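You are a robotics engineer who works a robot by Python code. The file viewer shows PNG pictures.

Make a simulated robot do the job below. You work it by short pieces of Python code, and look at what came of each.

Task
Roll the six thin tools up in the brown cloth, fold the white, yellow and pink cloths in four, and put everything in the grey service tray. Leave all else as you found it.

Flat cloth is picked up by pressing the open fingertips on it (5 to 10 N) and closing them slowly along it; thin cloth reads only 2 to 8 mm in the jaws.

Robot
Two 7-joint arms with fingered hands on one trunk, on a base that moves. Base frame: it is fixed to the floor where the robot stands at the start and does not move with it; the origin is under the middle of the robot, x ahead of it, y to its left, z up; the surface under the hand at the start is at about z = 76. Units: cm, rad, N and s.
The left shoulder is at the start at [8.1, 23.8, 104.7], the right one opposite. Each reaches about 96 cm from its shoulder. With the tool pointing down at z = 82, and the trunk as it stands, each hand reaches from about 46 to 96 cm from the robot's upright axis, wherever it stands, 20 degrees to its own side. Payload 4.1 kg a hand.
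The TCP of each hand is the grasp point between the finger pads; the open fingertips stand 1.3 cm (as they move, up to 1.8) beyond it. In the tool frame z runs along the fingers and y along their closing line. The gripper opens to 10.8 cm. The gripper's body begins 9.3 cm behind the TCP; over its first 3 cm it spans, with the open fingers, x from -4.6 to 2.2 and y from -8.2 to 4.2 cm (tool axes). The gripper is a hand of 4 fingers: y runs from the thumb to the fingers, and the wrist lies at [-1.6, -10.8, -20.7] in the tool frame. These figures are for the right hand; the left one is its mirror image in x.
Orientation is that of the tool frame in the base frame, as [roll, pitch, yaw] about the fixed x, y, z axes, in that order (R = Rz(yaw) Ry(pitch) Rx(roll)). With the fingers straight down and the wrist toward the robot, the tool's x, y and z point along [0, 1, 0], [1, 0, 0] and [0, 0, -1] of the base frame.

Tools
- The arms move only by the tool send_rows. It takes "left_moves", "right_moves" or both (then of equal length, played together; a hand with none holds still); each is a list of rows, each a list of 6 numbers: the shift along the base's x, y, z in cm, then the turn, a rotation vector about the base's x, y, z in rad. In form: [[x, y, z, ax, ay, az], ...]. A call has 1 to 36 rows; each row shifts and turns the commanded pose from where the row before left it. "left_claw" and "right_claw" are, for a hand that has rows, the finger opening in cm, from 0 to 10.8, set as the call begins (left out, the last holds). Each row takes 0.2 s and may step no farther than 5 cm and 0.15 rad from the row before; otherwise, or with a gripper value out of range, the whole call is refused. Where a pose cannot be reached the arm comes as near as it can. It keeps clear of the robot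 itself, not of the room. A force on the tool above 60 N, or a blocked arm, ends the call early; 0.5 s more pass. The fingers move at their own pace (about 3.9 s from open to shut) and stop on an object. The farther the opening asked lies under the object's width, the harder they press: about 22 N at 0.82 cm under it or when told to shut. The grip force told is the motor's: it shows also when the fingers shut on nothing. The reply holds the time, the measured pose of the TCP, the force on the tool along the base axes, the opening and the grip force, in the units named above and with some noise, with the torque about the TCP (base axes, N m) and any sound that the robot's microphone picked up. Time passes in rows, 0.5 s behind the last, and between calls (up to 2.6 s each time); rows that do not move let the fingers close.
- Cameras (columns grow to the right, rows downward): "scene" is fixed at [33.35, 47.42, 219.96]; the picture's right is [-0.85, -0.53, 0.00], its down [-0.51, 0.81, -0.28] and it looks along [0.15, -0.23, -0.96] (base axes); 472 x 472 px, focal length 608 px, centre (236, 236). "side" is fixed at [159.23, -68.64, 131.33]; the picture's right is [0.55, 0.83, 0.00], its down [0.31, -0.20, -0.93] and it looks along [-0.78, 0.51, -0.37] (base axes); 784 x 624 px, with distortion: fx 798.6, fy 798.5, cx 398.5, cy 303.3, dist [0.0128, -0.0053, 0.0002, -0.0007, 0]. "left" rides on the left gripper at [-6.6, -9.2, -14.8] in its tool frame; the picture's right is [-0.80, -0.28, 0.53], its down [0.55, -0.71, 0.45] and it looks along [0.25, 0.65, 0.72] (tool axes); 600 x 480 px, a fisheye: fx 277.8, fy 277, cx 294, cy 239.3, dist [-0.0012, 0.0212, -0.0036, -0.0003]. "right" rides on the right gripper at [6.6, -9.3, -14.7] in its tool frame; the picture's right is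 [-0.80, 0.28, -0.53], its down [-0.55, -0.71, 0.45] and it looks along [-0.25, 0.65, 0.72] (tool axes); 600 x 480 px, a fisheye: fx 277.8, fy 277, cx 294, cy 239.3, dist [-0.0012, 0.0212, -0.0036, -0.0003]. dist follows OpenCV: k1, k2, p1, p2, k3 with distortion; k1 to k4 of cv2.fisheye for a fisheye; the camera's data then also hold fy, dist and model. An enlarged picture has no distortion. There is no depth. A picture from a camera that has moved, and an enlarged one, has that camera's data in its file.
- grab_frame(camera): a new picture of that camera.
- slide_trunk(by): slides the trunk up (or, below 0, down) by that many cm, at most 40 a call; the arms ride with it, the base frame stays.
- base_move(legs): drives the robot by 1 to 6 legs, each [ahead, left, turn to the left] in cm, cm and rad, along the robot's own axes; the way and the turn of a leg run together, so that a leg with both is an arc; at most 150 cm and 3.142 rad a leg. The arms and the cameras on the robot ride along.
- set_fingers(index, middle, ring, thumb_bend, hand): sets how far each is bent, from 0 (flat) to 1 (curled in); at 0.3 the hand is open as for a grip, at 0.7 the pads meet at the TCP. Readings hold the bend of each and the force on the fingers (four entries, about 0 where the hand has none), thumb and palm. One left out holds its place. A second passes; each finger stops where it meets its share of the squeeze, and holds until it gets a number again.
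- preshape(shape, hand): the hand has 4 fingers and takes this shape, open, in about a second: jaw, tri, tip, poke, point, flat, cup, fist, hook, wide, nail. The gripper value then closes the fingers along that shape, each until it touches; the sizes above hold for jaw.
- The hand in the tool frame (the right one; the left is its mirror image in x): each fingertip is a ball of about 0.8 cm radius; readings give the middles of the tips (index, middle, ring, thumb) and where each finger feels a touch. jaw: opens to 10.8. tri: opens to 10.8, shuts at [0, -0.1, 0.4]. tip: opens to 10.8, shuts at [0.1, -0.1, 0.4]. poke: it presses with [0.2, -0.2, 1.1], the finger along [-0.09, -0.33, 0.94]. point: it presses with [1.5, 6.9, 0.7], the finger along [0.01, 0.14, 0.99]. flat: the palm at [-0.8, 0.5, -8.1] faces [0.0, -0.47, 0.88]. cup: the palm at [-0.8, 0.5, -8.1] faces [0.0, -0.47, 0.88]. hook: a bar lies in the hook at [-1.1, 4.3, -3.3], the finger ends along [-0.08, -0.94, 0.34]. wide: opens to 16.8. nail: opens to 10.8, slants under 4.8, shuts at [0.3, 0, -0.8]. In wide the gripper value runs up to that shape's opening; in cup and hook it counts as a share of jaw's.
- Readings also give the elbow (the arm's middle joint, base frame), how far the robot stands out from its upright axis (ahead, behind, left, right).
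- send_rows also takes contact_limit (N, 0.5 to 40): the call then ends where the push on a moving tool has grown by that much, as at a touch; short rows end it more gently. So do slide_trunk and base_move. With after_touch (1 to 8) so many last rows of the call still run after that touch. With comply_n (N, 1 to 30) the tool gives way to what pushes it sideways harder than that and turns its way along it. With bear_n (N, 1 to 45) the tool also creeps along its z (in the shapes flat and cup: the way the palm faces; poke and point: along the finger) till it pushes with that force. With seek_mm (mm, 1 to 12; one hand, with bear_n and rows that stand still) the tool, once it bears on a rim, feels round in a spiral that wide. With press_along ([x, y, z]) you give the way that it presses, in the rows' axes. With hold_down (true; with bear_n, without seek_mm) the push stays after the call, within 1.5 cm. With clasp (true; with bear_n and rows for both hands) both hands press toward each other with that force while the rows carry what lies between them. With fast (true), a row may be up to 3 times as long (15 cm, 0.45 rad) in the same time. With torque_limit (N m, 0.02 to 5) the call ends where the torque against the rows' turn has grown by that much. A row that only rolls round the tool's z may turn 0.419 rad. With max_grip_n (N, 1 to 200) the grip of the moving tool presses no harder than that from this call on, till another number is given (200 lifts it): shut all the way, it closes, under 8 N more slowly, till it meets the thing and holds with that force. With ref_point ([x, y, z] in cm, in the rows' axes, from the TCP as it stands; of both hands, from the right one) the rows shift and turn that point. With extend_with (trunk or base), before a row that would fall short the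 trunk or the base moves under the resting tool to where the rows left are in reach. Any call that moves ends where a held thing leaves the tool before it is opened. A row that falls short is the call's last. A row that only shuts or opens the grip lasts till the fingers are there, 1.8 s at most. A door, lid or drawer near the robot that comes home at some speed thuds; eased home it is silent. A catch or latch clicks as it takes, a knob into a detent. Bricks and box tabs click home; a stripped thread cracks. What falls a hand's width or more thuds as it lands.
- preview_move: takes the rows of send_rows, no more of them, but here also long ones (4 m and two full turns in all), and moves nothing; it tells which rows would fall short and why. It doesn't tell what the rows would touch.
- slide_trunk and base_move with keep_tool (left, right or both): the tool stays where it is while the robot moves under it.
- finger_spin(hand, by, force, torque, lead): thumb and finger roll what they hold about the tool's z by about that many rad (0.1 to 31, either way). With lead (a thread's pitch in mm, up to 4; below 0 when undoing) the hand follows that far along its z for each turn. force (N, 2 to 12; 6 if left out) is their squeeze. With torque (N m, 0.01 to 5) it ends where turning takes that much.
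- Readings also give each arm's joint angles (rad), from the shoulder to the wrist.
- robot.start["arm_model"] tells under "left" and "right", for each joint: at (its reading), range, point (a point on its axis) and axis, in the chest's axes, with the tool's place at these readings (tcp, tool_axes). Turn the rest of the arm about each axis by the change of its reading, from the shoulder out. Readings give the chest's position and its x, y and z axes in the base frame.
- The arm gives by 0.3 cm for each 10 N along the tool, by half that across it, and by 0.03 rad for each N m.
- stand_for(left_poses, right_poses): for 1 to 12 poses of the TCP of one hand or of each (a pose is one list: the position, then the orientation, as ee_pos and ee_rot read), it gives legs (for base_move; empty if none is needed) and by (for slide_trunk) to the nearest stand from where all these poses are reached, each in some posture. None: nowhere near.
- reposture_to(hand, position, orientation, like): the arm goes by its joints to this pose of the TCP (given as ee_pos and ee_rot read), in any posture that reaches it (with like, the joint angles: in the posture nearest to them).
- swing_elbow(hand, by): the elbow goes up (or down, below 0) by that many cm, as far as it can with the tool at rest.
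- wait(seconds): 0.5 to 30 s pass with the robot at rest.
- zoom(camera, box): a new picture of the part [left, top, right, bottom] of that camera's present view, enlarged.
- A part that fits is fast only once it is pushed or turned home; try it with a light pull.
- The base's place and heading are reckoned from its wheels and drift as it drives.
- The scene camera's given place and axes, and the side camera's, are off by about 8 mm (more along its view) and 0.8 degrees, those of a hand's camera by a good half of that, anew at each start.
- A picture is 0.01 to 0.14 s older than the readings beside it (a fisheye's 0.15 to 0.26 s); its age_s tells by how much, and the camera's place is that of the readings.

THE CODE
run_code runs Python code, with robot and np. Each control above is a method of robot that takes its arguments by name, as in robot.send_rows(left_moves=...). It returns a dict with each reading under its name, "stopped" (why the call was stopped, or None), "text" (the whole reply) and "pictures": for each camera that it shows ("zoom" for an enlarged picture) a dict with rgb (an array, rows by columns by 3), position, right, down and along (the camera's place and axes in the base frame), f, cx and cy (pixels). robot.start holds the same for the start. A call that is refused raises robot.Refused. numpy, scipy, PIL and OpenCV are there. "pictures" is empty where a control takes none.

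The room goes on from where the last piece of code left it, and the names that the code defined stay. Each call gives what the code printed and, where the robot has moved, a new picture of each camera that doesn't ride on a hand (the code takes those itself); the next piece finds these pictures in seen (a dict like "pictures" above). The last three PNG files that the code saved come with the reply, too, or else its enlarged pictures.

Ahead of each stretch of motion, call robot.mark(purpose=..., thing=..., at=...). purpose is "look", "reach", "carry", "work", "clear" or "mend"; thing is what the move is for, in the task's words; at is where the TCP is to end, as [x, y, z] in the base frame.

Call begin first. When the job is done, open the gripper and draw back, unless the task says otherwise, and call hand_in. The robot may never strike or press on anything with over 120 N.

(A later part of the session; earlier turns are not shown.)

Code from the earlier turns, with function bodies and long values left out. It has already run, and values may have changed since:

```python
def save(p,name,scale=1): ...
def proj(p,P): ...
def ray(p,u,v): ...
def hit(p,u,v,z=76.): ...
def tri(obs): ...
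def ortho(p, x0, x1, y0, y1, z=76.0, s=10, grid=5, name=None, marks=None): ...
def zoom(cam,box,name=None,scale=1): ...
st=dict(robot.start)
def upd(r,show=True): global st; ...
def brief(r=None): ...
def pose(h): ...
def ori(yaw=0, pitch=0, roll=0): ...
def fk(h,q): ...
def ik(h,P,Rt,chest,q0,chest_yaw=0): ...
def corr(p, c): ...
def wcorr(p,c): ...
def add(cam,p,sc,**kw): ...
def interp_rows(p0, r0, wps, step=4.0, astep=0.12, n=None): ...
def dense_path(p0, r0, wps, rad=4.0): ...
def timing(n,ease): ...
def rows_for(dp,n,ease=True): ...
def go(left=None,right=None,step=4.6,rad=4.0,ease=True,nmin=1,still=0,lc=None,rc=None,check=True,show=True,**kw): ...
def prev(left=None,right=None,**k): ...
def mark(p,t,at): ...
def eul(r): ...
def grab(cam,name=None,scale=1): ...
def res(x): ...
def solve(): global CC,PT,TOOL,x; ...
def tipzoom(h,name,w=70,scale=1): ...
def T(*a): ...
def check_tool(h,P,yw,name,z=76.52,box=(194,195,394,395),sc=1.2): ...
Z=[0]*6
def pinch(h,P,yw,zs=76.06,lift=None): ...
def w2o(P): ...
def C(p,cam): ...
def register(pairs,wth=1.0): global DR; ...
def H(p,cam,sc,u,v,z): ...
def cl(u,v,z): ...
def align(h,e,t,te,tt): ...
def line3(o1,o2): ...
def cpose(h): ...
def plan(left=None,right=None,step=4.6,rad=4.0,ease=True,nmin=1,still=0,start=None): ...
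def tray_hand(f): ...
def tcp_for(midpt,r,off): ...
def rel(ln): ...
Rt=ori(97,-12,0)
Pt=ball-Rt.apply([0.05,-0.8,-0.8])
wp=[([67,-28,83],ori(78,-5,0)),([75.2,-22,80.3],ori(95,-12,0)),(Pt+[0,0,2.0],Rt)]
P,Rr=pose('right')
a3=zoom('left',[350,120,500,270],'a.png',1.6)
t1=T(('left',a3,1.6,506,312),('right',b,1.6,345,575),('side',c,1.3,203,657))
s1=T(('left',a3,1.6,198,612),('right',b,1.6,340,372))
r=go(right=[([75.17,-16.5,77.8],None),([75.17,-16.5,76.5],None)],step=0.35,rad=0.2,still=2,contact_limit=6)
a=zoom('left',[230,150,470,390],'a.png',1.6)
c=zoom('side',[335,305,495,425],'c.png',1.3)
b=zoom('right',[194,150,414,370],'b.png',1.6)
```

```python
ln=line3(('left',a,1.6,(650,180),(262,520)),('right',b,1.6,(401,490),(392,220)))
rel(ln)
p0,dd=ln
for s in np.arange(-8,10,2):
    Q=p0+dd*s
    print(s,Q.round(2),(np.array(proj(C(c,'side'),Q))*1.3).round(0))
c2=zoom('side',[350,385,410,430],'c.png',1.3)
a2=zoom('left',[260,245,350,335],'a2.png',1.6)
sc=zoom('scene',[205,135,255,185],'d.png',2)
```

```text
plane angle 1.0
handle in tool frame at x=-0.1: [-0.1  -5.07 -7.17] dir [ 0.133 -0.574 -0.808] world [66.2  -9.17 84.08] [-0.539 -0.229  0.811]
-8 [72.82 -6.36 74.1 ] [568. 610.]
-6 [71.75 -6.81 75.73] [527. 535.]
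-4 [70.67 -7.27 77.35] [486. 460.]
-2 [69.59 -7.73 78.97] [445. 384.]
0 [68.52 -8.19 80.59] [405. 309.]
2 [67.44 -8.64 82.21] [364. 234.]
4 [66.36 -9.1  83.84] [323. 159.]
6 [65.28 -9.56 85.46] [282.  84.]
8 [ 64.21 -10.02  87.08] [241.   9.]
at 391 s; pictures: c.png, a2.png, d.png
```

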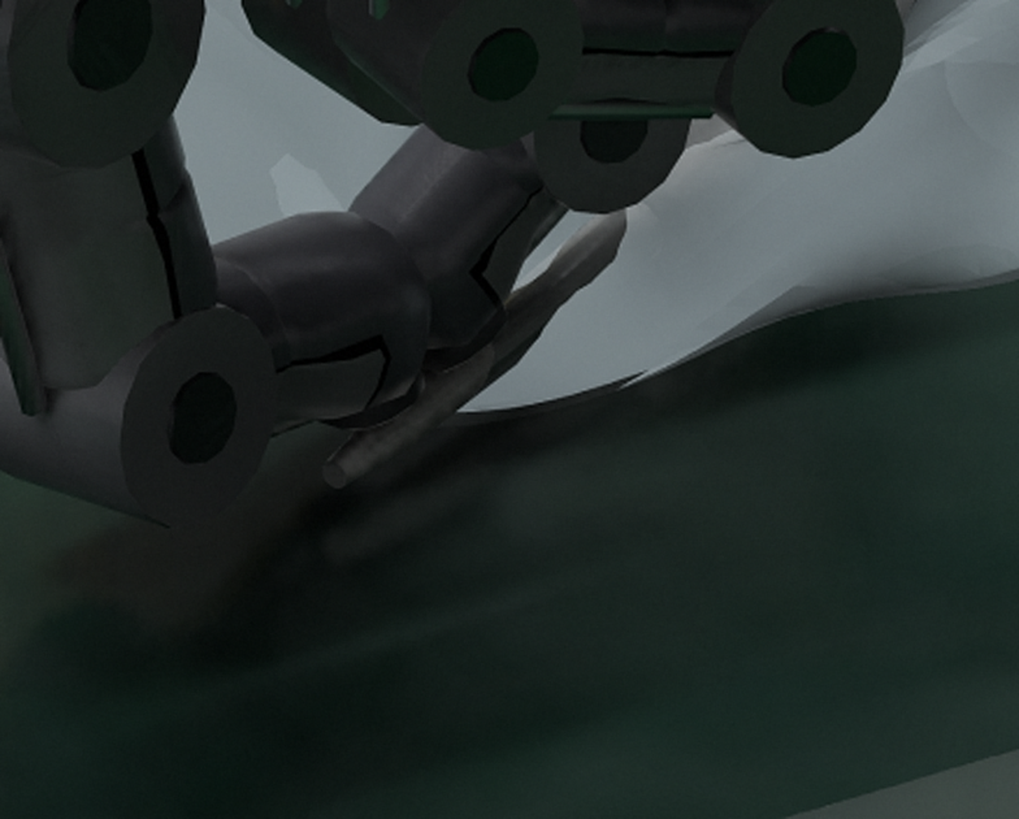

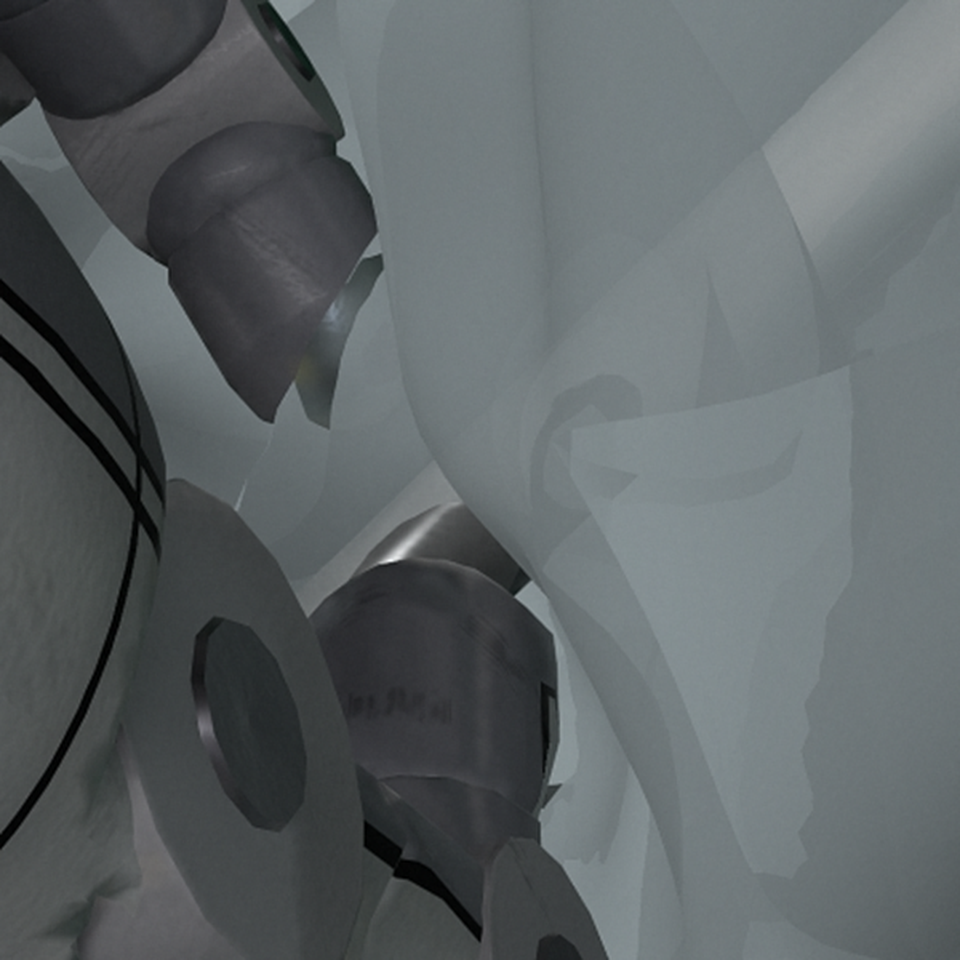

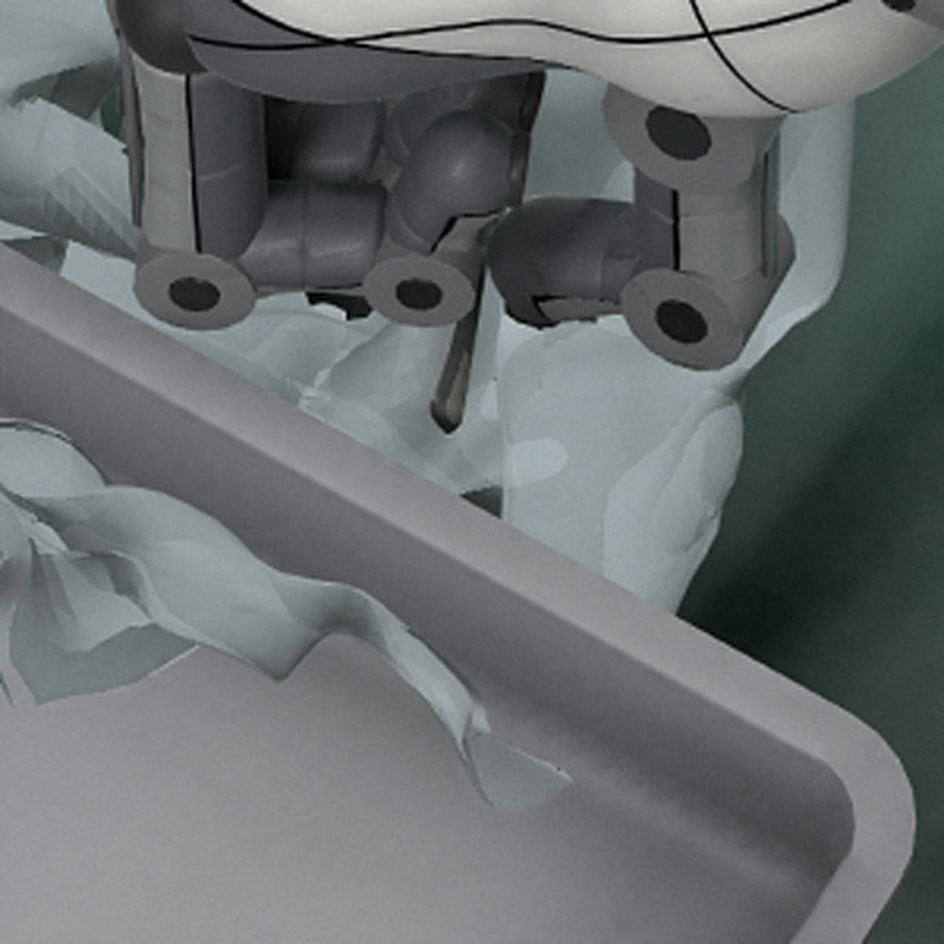

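```python
ln=line3(('left',a,1.6,(650,180),(262,520)),('side',c2,1.3,(336,472),(612,232)))
rel(ln)
p0,dd=ln
best=min(np.arange(-12,0,0.02),key=lambda s:np.linalg.norm(np.array(proj(C(c2,'side'),p0+dd*s))*1.3-[336,472]))
tipP=p0+dd*best; print(tipP, tipP+dd*15, np.array(proj(C(sc,'scene'),tipP+dd*15))*2)
P,Rr=pose('right')
for t in st['right_fingertips']: print((P+Rr.apply(t)).round(2))
for z in (76.5,77,77.5): print(H(sc,'scene',2,440,428,z).round(2))
```

```text
plane angle 78.0
handle in tool frame at x=-0.1: [-0.1  -0.29 -0.13] dir [ 0.986 -0.11   0.128] world [70.32 -6.17 77.27] [-0.41   0.907  0.096]
[ 75.33402453 -17.25729307  76.09453477] [69.18626941 -3.65089665 77.53366065] [426.48025423 428.49970138]
[ 74.76 -16.29  77.55]
[ 76.26 -17.96  82.67]
[ 78.05 -18.03  83.41]
[ 75.13 -17.34  77.37]
[69.3  -4.13 76.5 ]
[69.17 -3.95 77.  ]
[69.04 -3.77 77.5 ]
at 391 s; pictures: none, as the robot has not moved
```

```python
r=robot.send_rows(left_moves=[[-0.06,-0.03,-0.25,0,0,0],[-0.06,-0.02,-0.2,0,0,0]]); upd(r)
r=robot.send_rows(left_moves=[Z]*7,left_claw=0,max_grip_n=12); upd(r)
print(st['left_finger forces'],r.get('left_touch'),st['left_fingertips'],st['left_mean force'])
a=zoom('left',[230,150,470,390],'a.png',1.6)
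a2=zoom('left',[260,245,350,335],'a2.png',1.6)
c=zoom('side',[395,335,455,380],'c.png',1.3)
```

```text
t=394.3 stopped=None
 L p=[70.53, -6.01, 76.96] r=[3.129, -0.227, 1.886] F=[2.0, -0.1, 12.1] gap=1.15 g=0.4 elb=[45.1, 17.8, 102.1]
 R p=[75.15, -16.44, 76.65] r=[2.93, -0.003, -3.02] F=[0.7, -1.2, 3.5] gap=0.0 g=8.0 elb=[47.5, -34.2, 108.5]
t=396.4 stopped=None
 L p=[70.51, -6.01, 76.88] r=[3.131, -0.227, 1.887] F=[1.7, 1.3, 11.5] gap=0.92 g=11.9 elb=[45.0, 17.8, 102.1]
 R p=[75.14, -16.44, 76.64] r=[2.93, -0.003, -3.02] F=[0.3, -1.3, 3.4] gap=0.0 g=8.5 elb=[47.5, -34.2, 108.5]
[0.1, 0.0, 0.0, 0.0, 1.9, 0.0] [None, None, None, [0.26, -0.52, -0.29]] [[-0.33, 1.18, -0.82], [0.95, -0.24, -6.22], [2.71, -0.51, -7.05], [-0.26, -1.19, -1.01]] [1.7, 1.21, 11.55]
at 397 s; pictures: scene, side, a.png, a2.png, c.png
```

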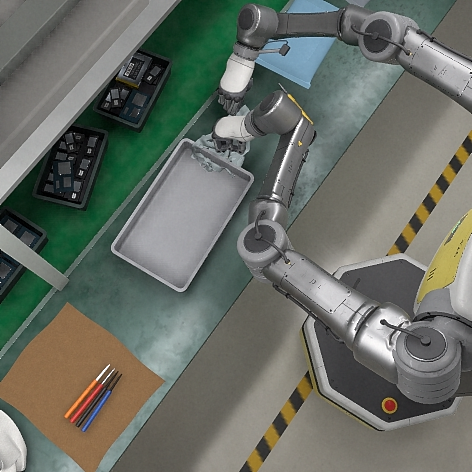

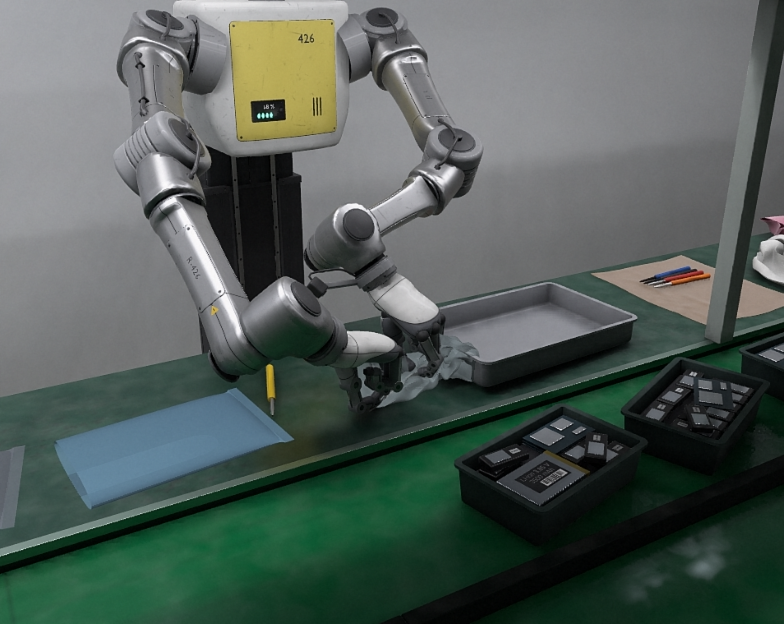

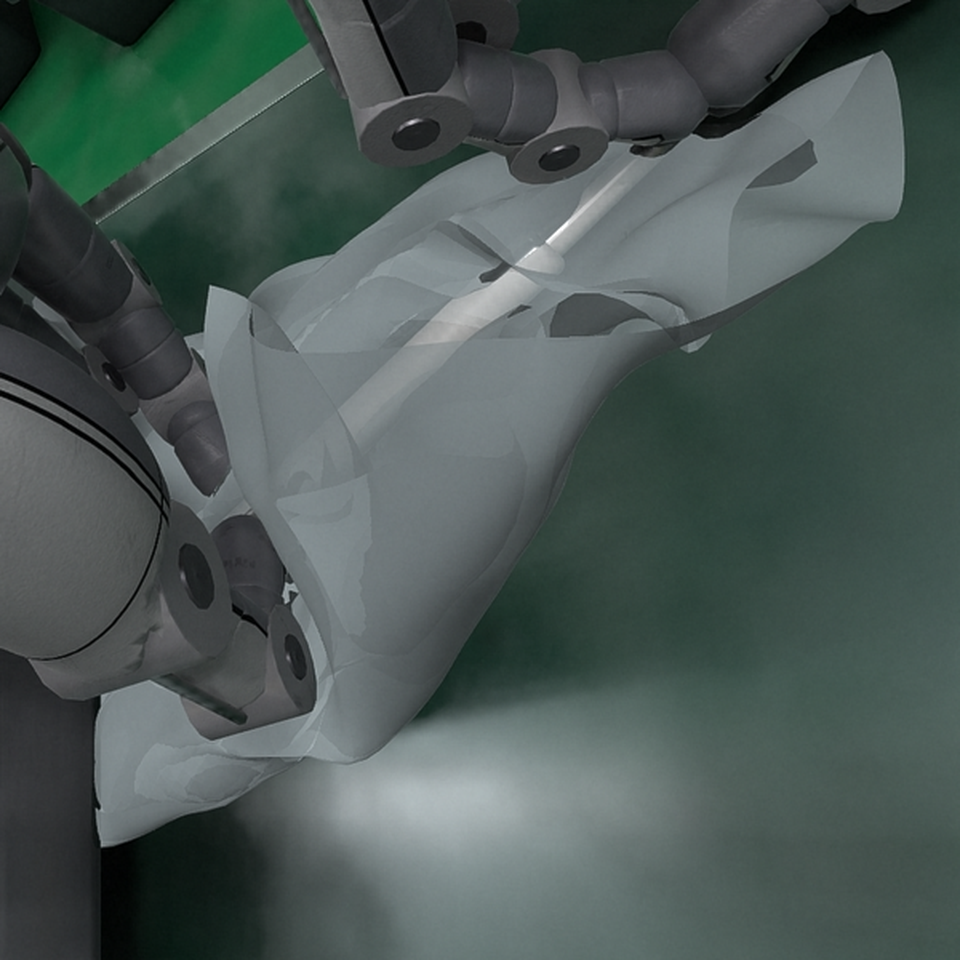

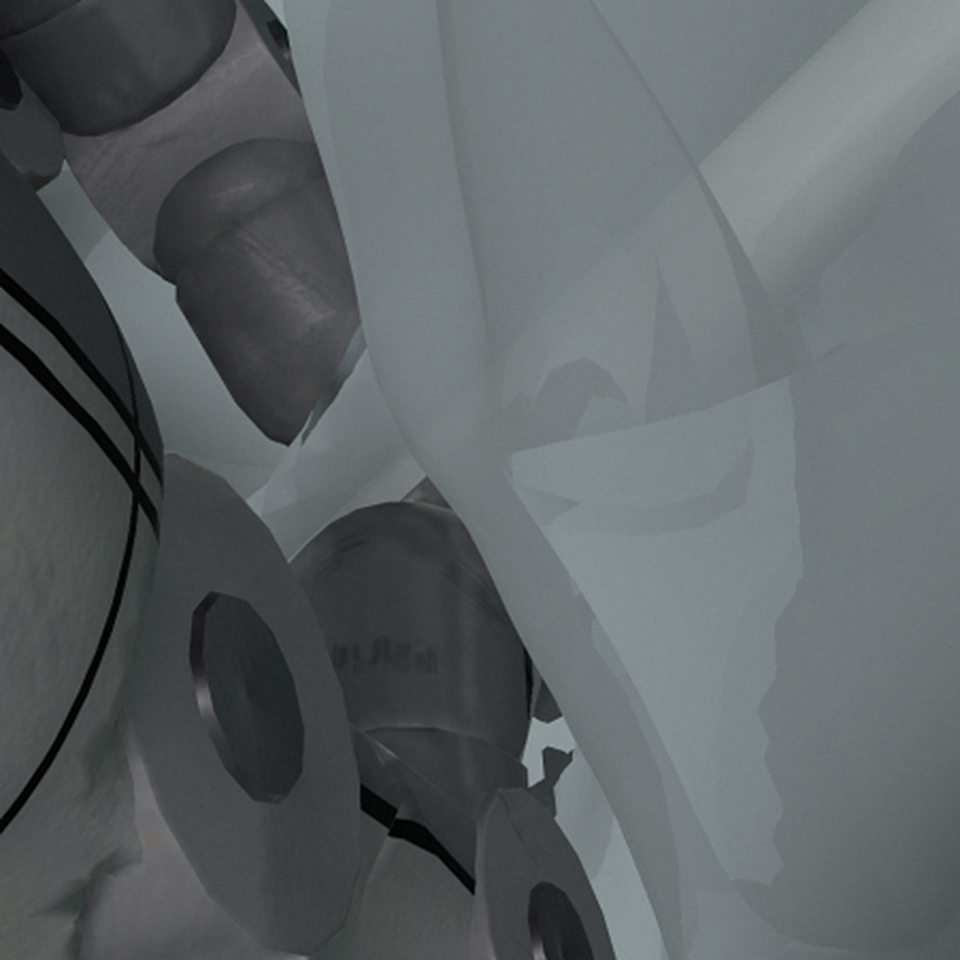

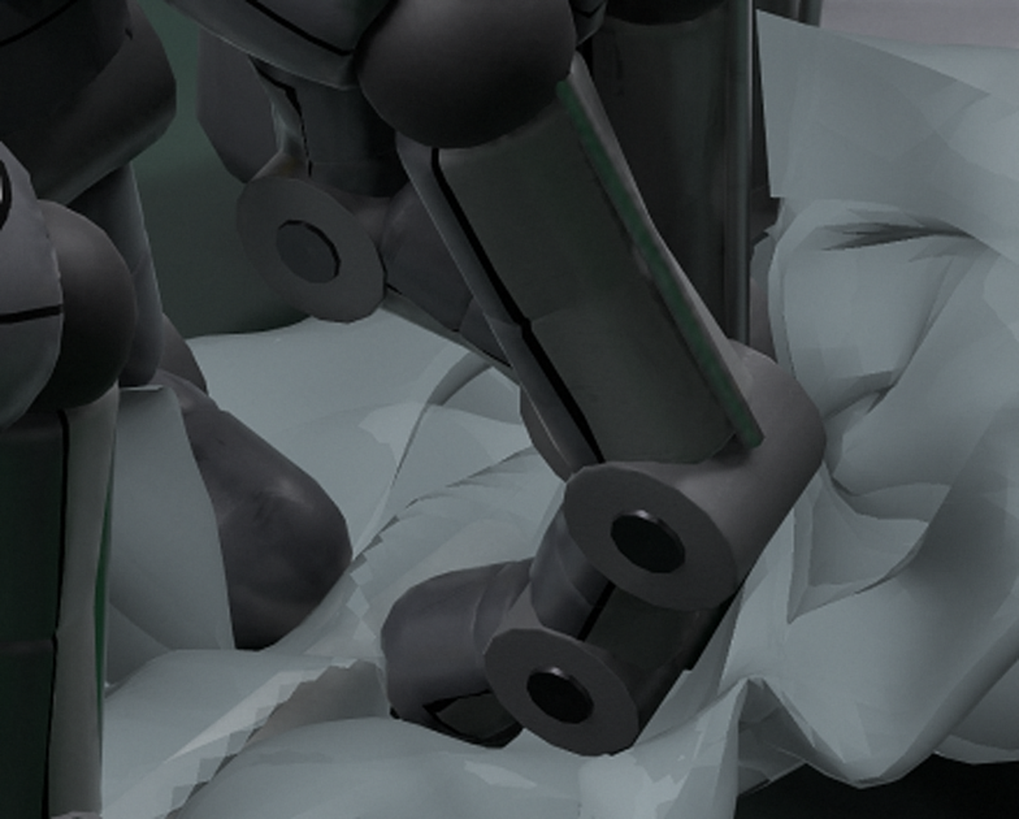

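```python
r=robot.send_rows(left_moves=[[0,0,0.25,0,0,0]]*2+[[-0.08,0.18,0.22,0,0,0]]*4+[Z]*2); upd(r)
print(st['left_finger forces'],r.get('left_touch'),st['left_fingertips'],st['left_mean force'],st['right_mean force'],st['right_finger forces'])
a=zoom('left',[230,150,470,390],'a.png',1.6)
c2=zoom('side',[350,385,410,430],'c2.png',1.3)
c=zoom('side',[395,335,455,380],'c.png',1.3)
```

```text
t=402.1 stopped=None
 L p=[70.07, -5.37, 77.89] r=[3.133, -0.227, 1.885] F=[2.9, -2.5, 1.4] gap=0.29 g=12.3 elb=[45.3, 19.0, 102.2]
 R p=[75.21, -16.45, 76.63] r=[2.929, -0.003, -3.02] F=[0.1, -1.0, 3.1] gap=0.0 g=8.6 elb=[47.5, -34.3, 108.6]
[0.1, 0.0, 0.0, 0.1, 0.0, 0.0] None [[-0.26, 0.99, -0.67], [0.95, -0.24, -6.22], [2.71, -0.51, -7.05], [-0.32, -0.61, -1.12]] [3.08, -3.18, 1.49] [-0.03, -0.93, 3.44] [0.1, 0.1, 0.1, 0.1, 0.1, 0.1]
at 403 s; pictures: scene, side, a.png, c2.png, c.png
```

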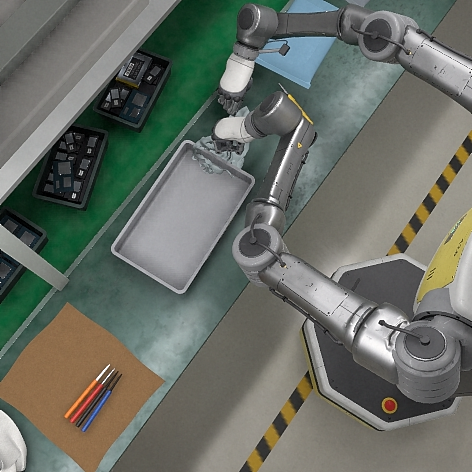

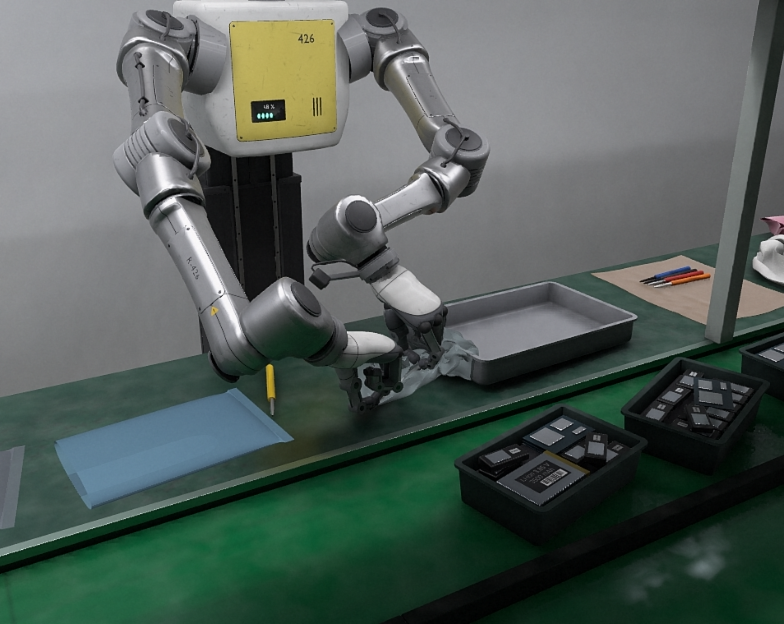

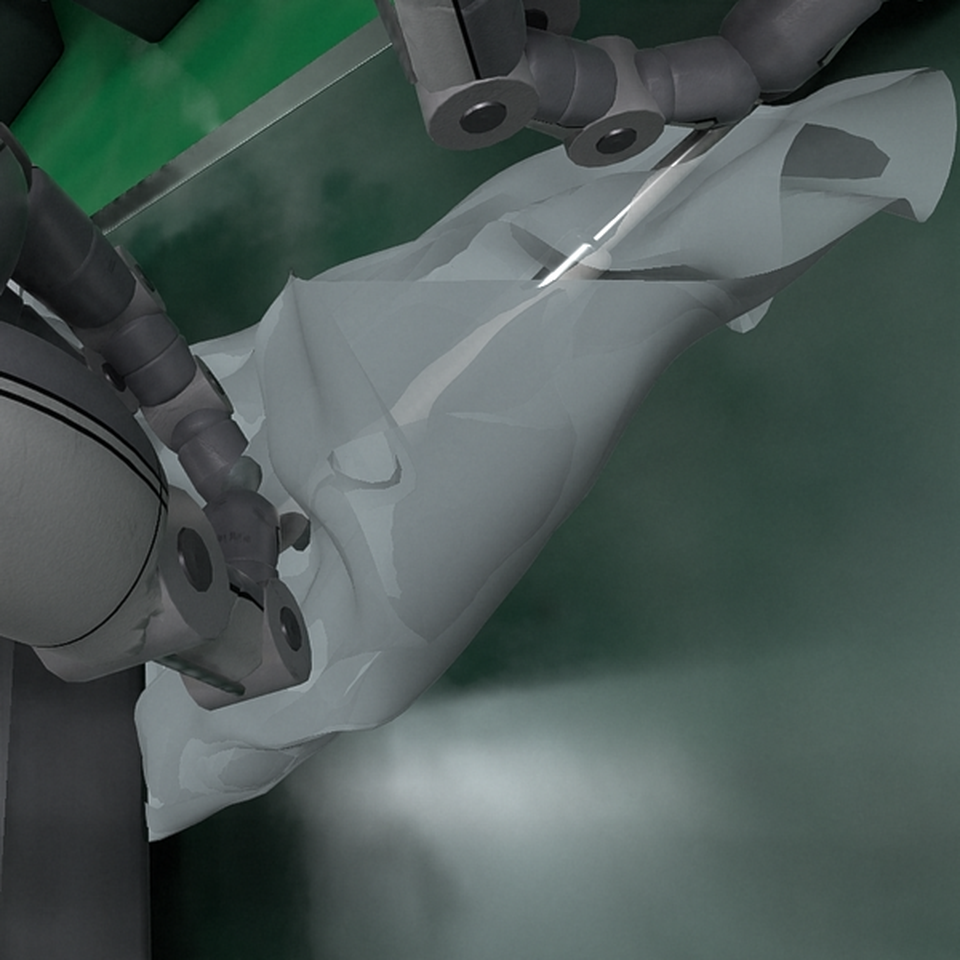

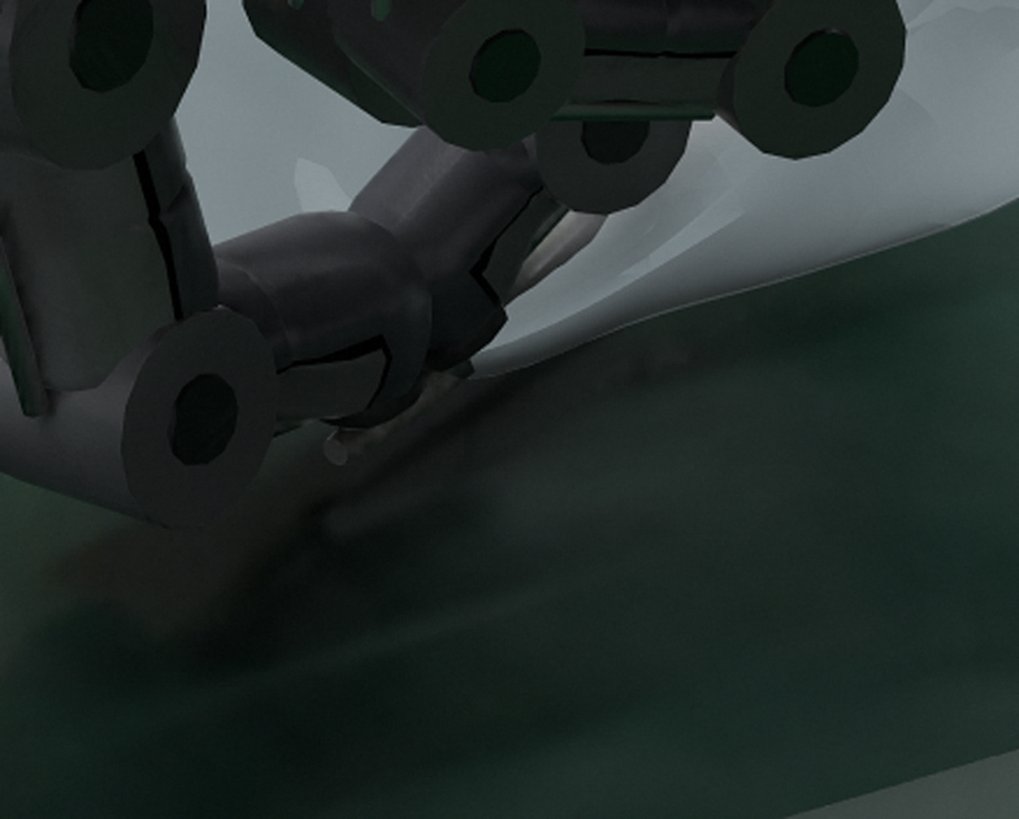

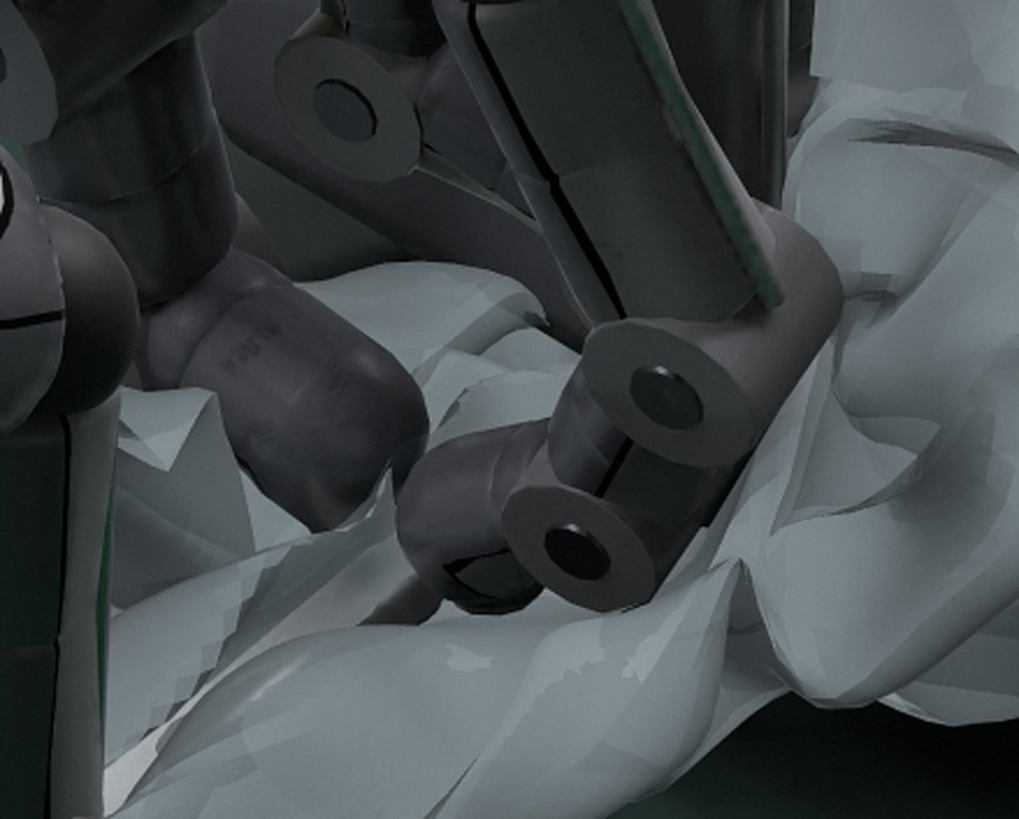

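```python
a2=zoom('left',[260,245,350,335],'a2.png',1.6)
sc=zoom('scene',[205,135,255,185],'d.png',2)
b=zoom('right',[230,130,350,250],'b.png',1.6)
```

```text
at 407 s; pictures: a2.png, d.png, b.png
```

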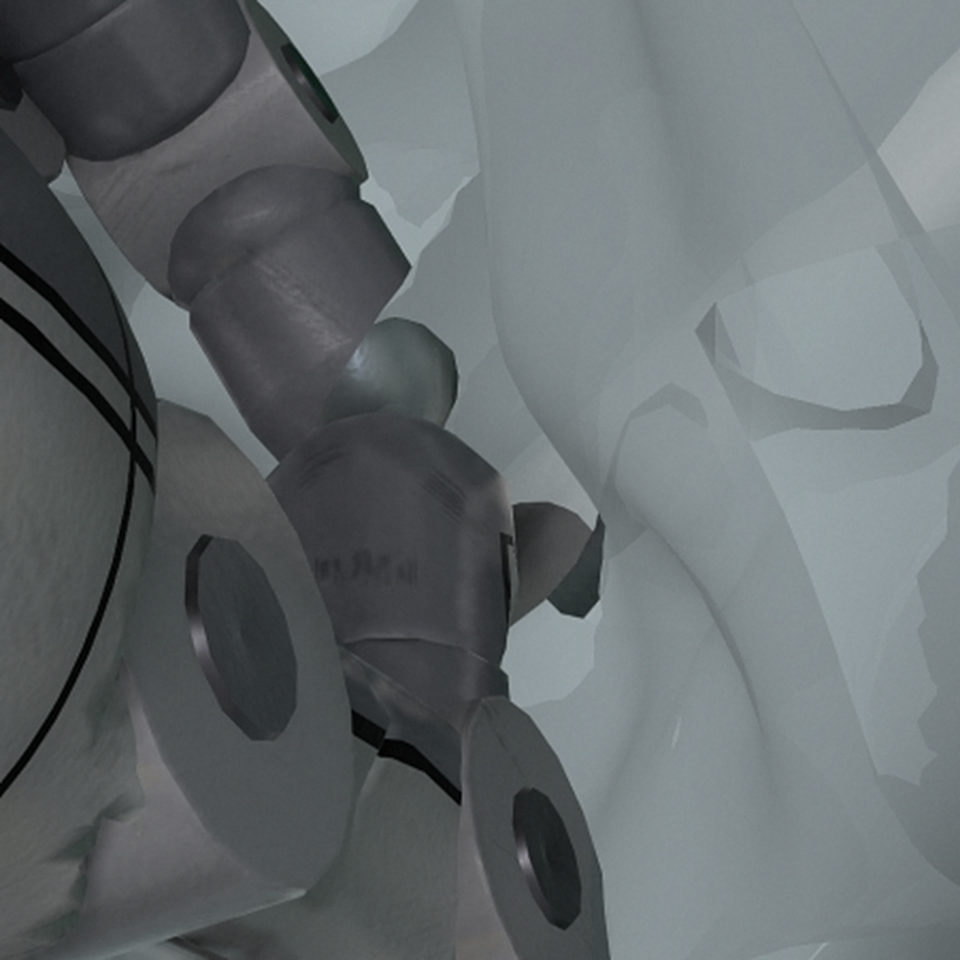

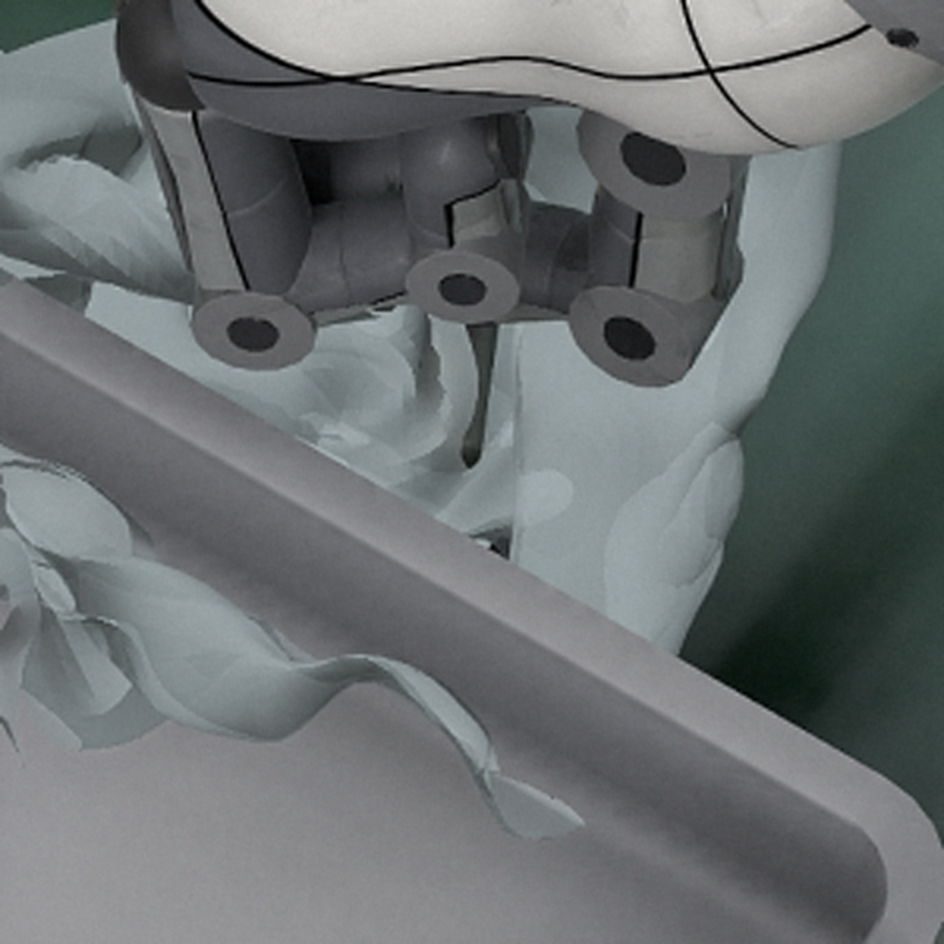

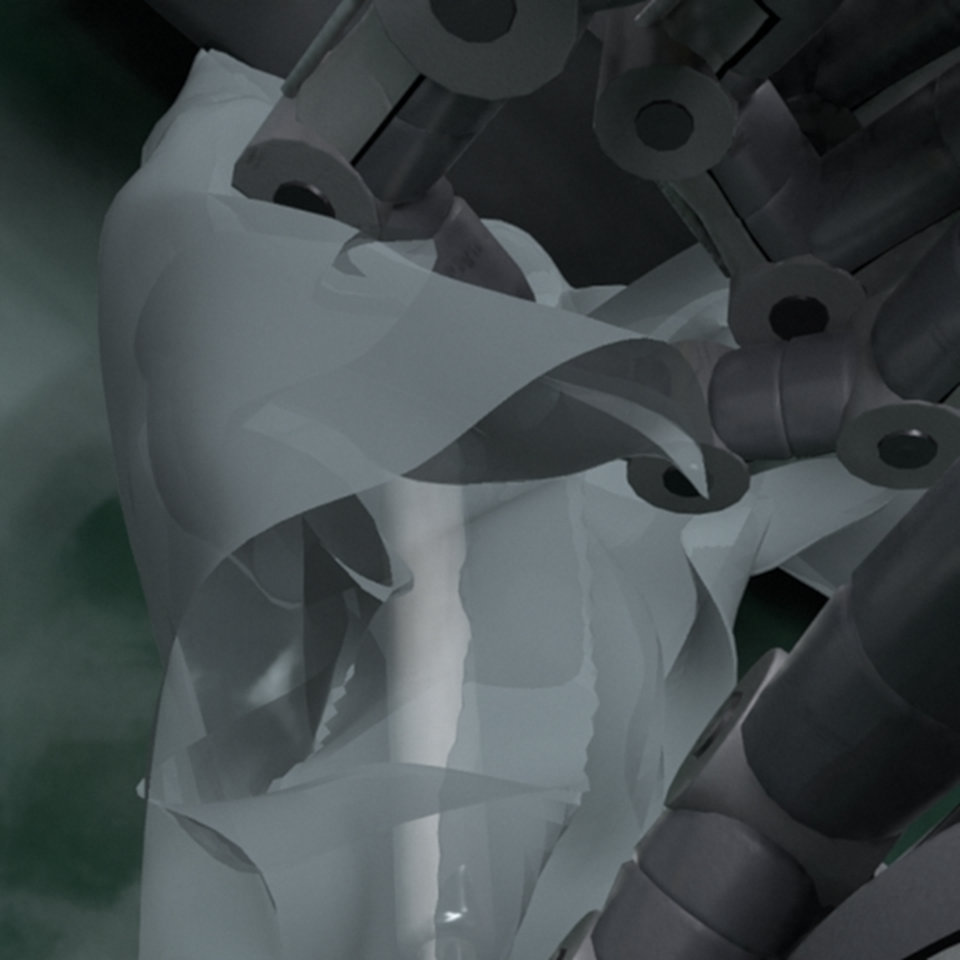

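```python
mark('mend','silver tool',[70,-19,81])
r=robot.send_rows(left_moves=[Z]*3,left_claw=1.8); upd(r)
r=go(left=[([70.3,-5.2,84],ori(18,0,10)),([68,8,90],ori(10,0,0))],right=[([75,-16.8,80],None),([72,-21,82.5],ori(100,-5,0))],step=2.0,rad=2,rc=3.2,still=2)
a=zoom('left',[300,130,520,350],'a.png',1.6)
c=zoom('side',[335,305,495,425],'c.png',1.3)
b=zoom('right',[194,130,414,350],'b.png',1.6)
sc=zoom('scene',[190,80,290,180])
```

```text
t=408.4 stopped=None
 L p=[70.09, -5.26, 77.86] r=[3.133, -0.229, 1.887] F=[2.8, -1.1, 1.9] gap=1.22 g=3.9 elb=[45.3, 19.0, 102.2]
 R p=[75.21, -16.45, 76.54] r=[2.93, -0.003, -3.02] F=[0.4, -1.2, 1.7] gap=0.0 g=7.7 elb=[47.5, -34.3, 108.6]
t=409.7 stopped=stopped in row 4 (left hand): the held thing left the tool; the commanded pose is now the measured one
 L p=[70.12, -4.5, 83.85] r=[-3.138, -0.166, 1.881] F=[0.6, 1.1, -1.3] gap=1.93 g=0.1 elb=[46.6, 22.0, 104.1]
 R p=[74.91, -16.81, 79.29] r=[2.93, -0.003, -3.02] F=[0.4, -0.1, -2.4] gap=3.03 g=0.1 elb=[47.5, -36.7, 111.6]
at 411 s; pictures: scene, side, a.png, c.png, b.png
```

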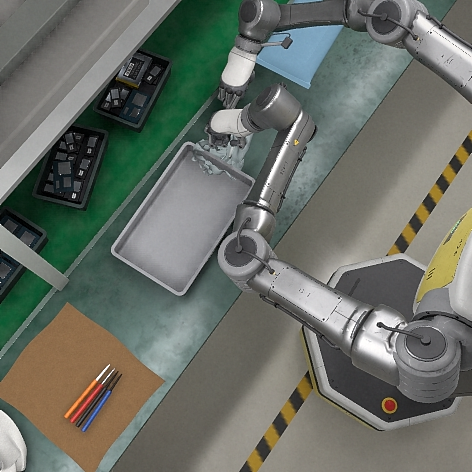

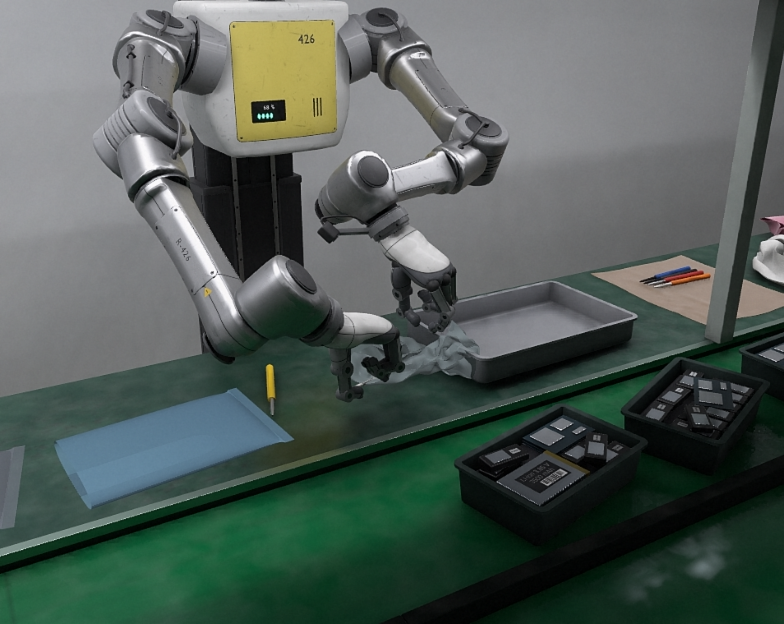

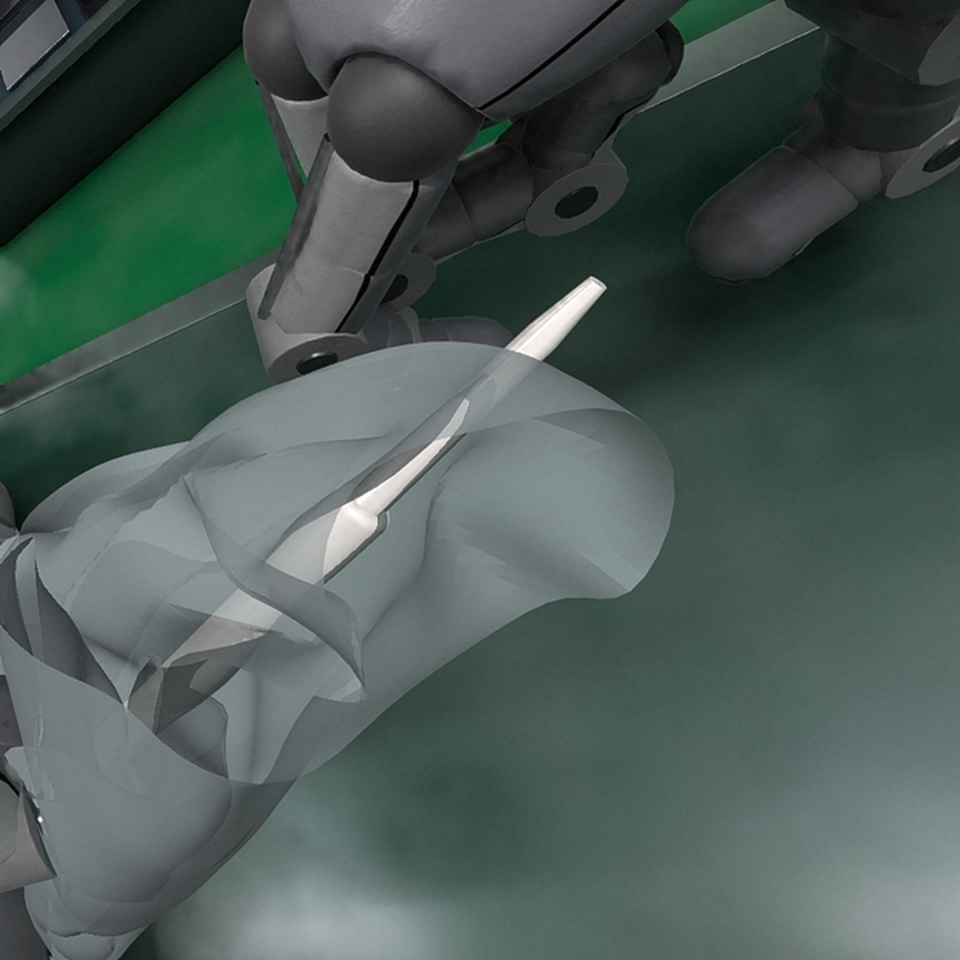

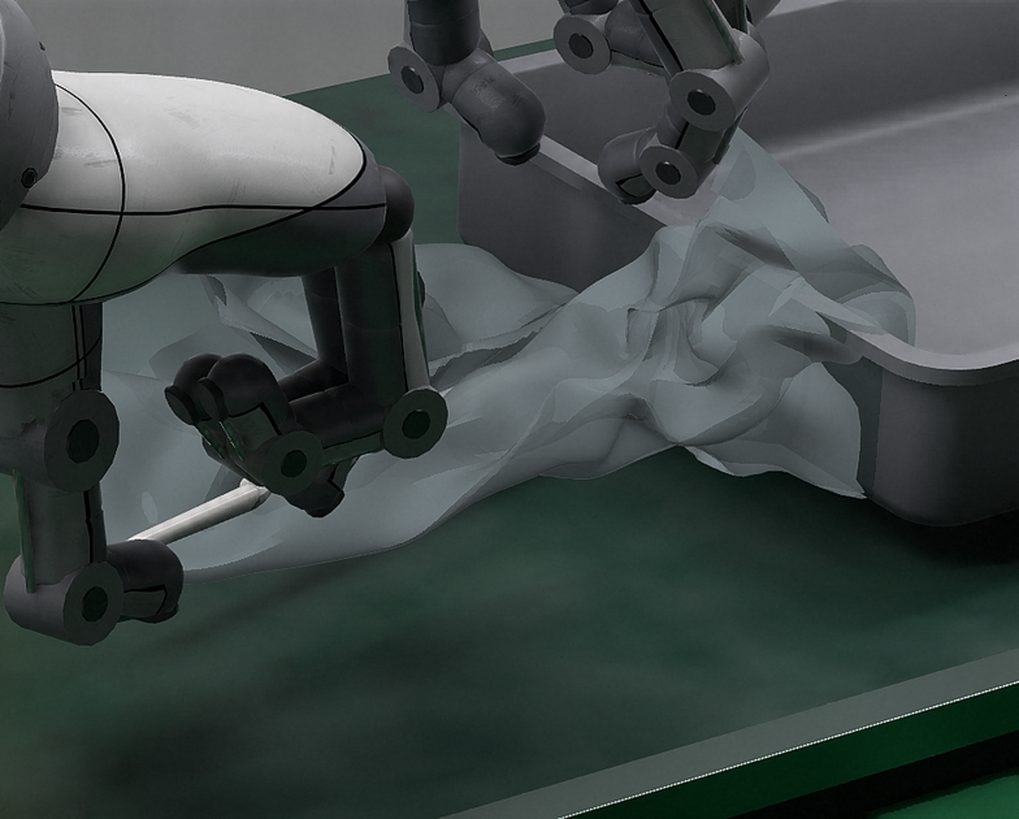

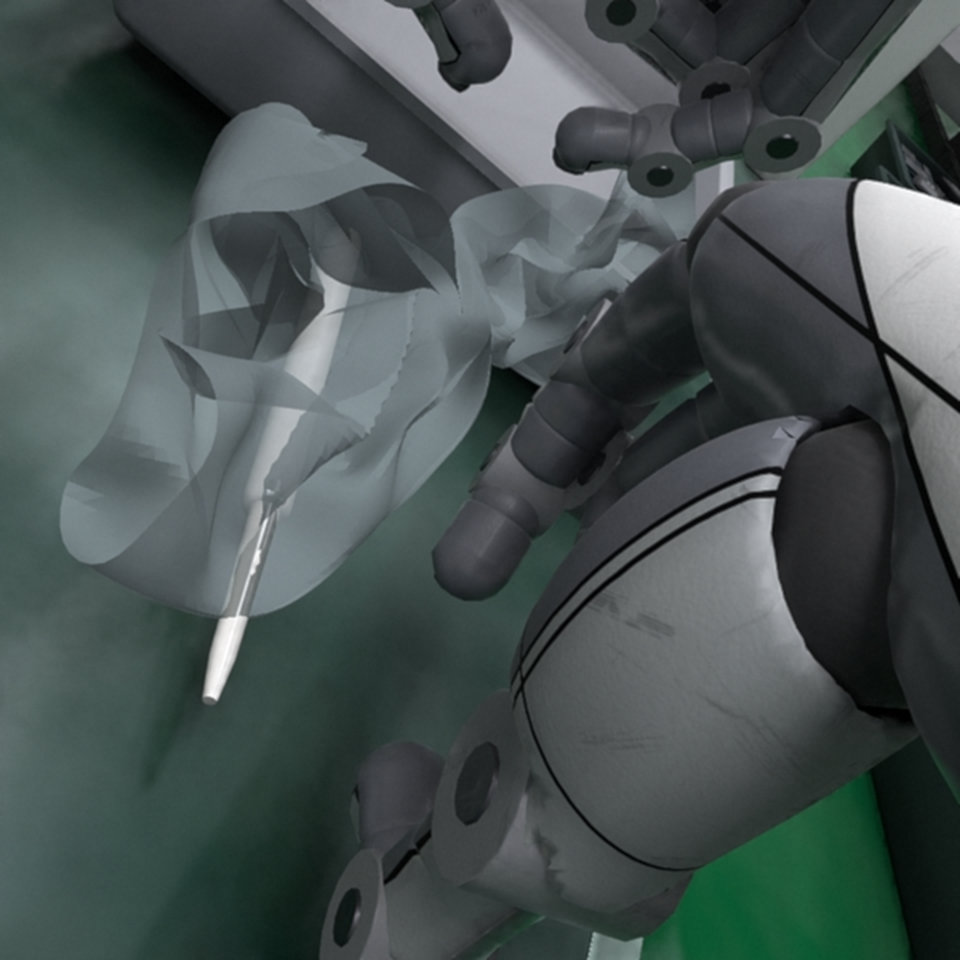

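```python
ti=T(('left',a,1.6,596,283),('right',b,1.6,210,700)); print('tip',ti)
sh=T(('left',a,1.6,365,518),('right',b,1.6,267,500),('side',c,1.3,252,493)); print('shoulder',sh)
print('edge at shaft',T(('left',a,1.6,524,352),('right',b,1.6,233,616)))
print('corner A',T(('left',a,1.6,627,595),('right',b,1.6,66,480)))
print('corner B',T(('left',a,1.6,640,420),('right',b,1.6,85,563)))
print('crease',T(('left',a,1.6,362,697),('right',b,1.6,162,337)))
a4=zoom('left',[390,190,470,270],'a.png',1.6)
b4=zoom('right',[200,225,290,315],'b.png',1.6)
save(sc,'d.png',2)
```

```text
tip (array([ 73.88, -17.76,  78.85]), array([2.03, 2.03]))
shoulder (array([ 71.6 , -12.98,  78.48]), array([2.02, 1.11, 1.07]))
edge at shaft (array([ 73.32, -16.06,  78.7 ]), array([1.83, 1.83]))
corner A (array([ 69.03, -15.62,  77.56]), array([1.11, 1.11]))
corner B (array([ 70.9 , -17.41,  79.06]), array([1.9, 1.9]))
crease (array([ 68.26, -10.33,  77.42]), array([1.14, 1.14]))
at 413 s; pictures: a.png, b.png, d.png
```

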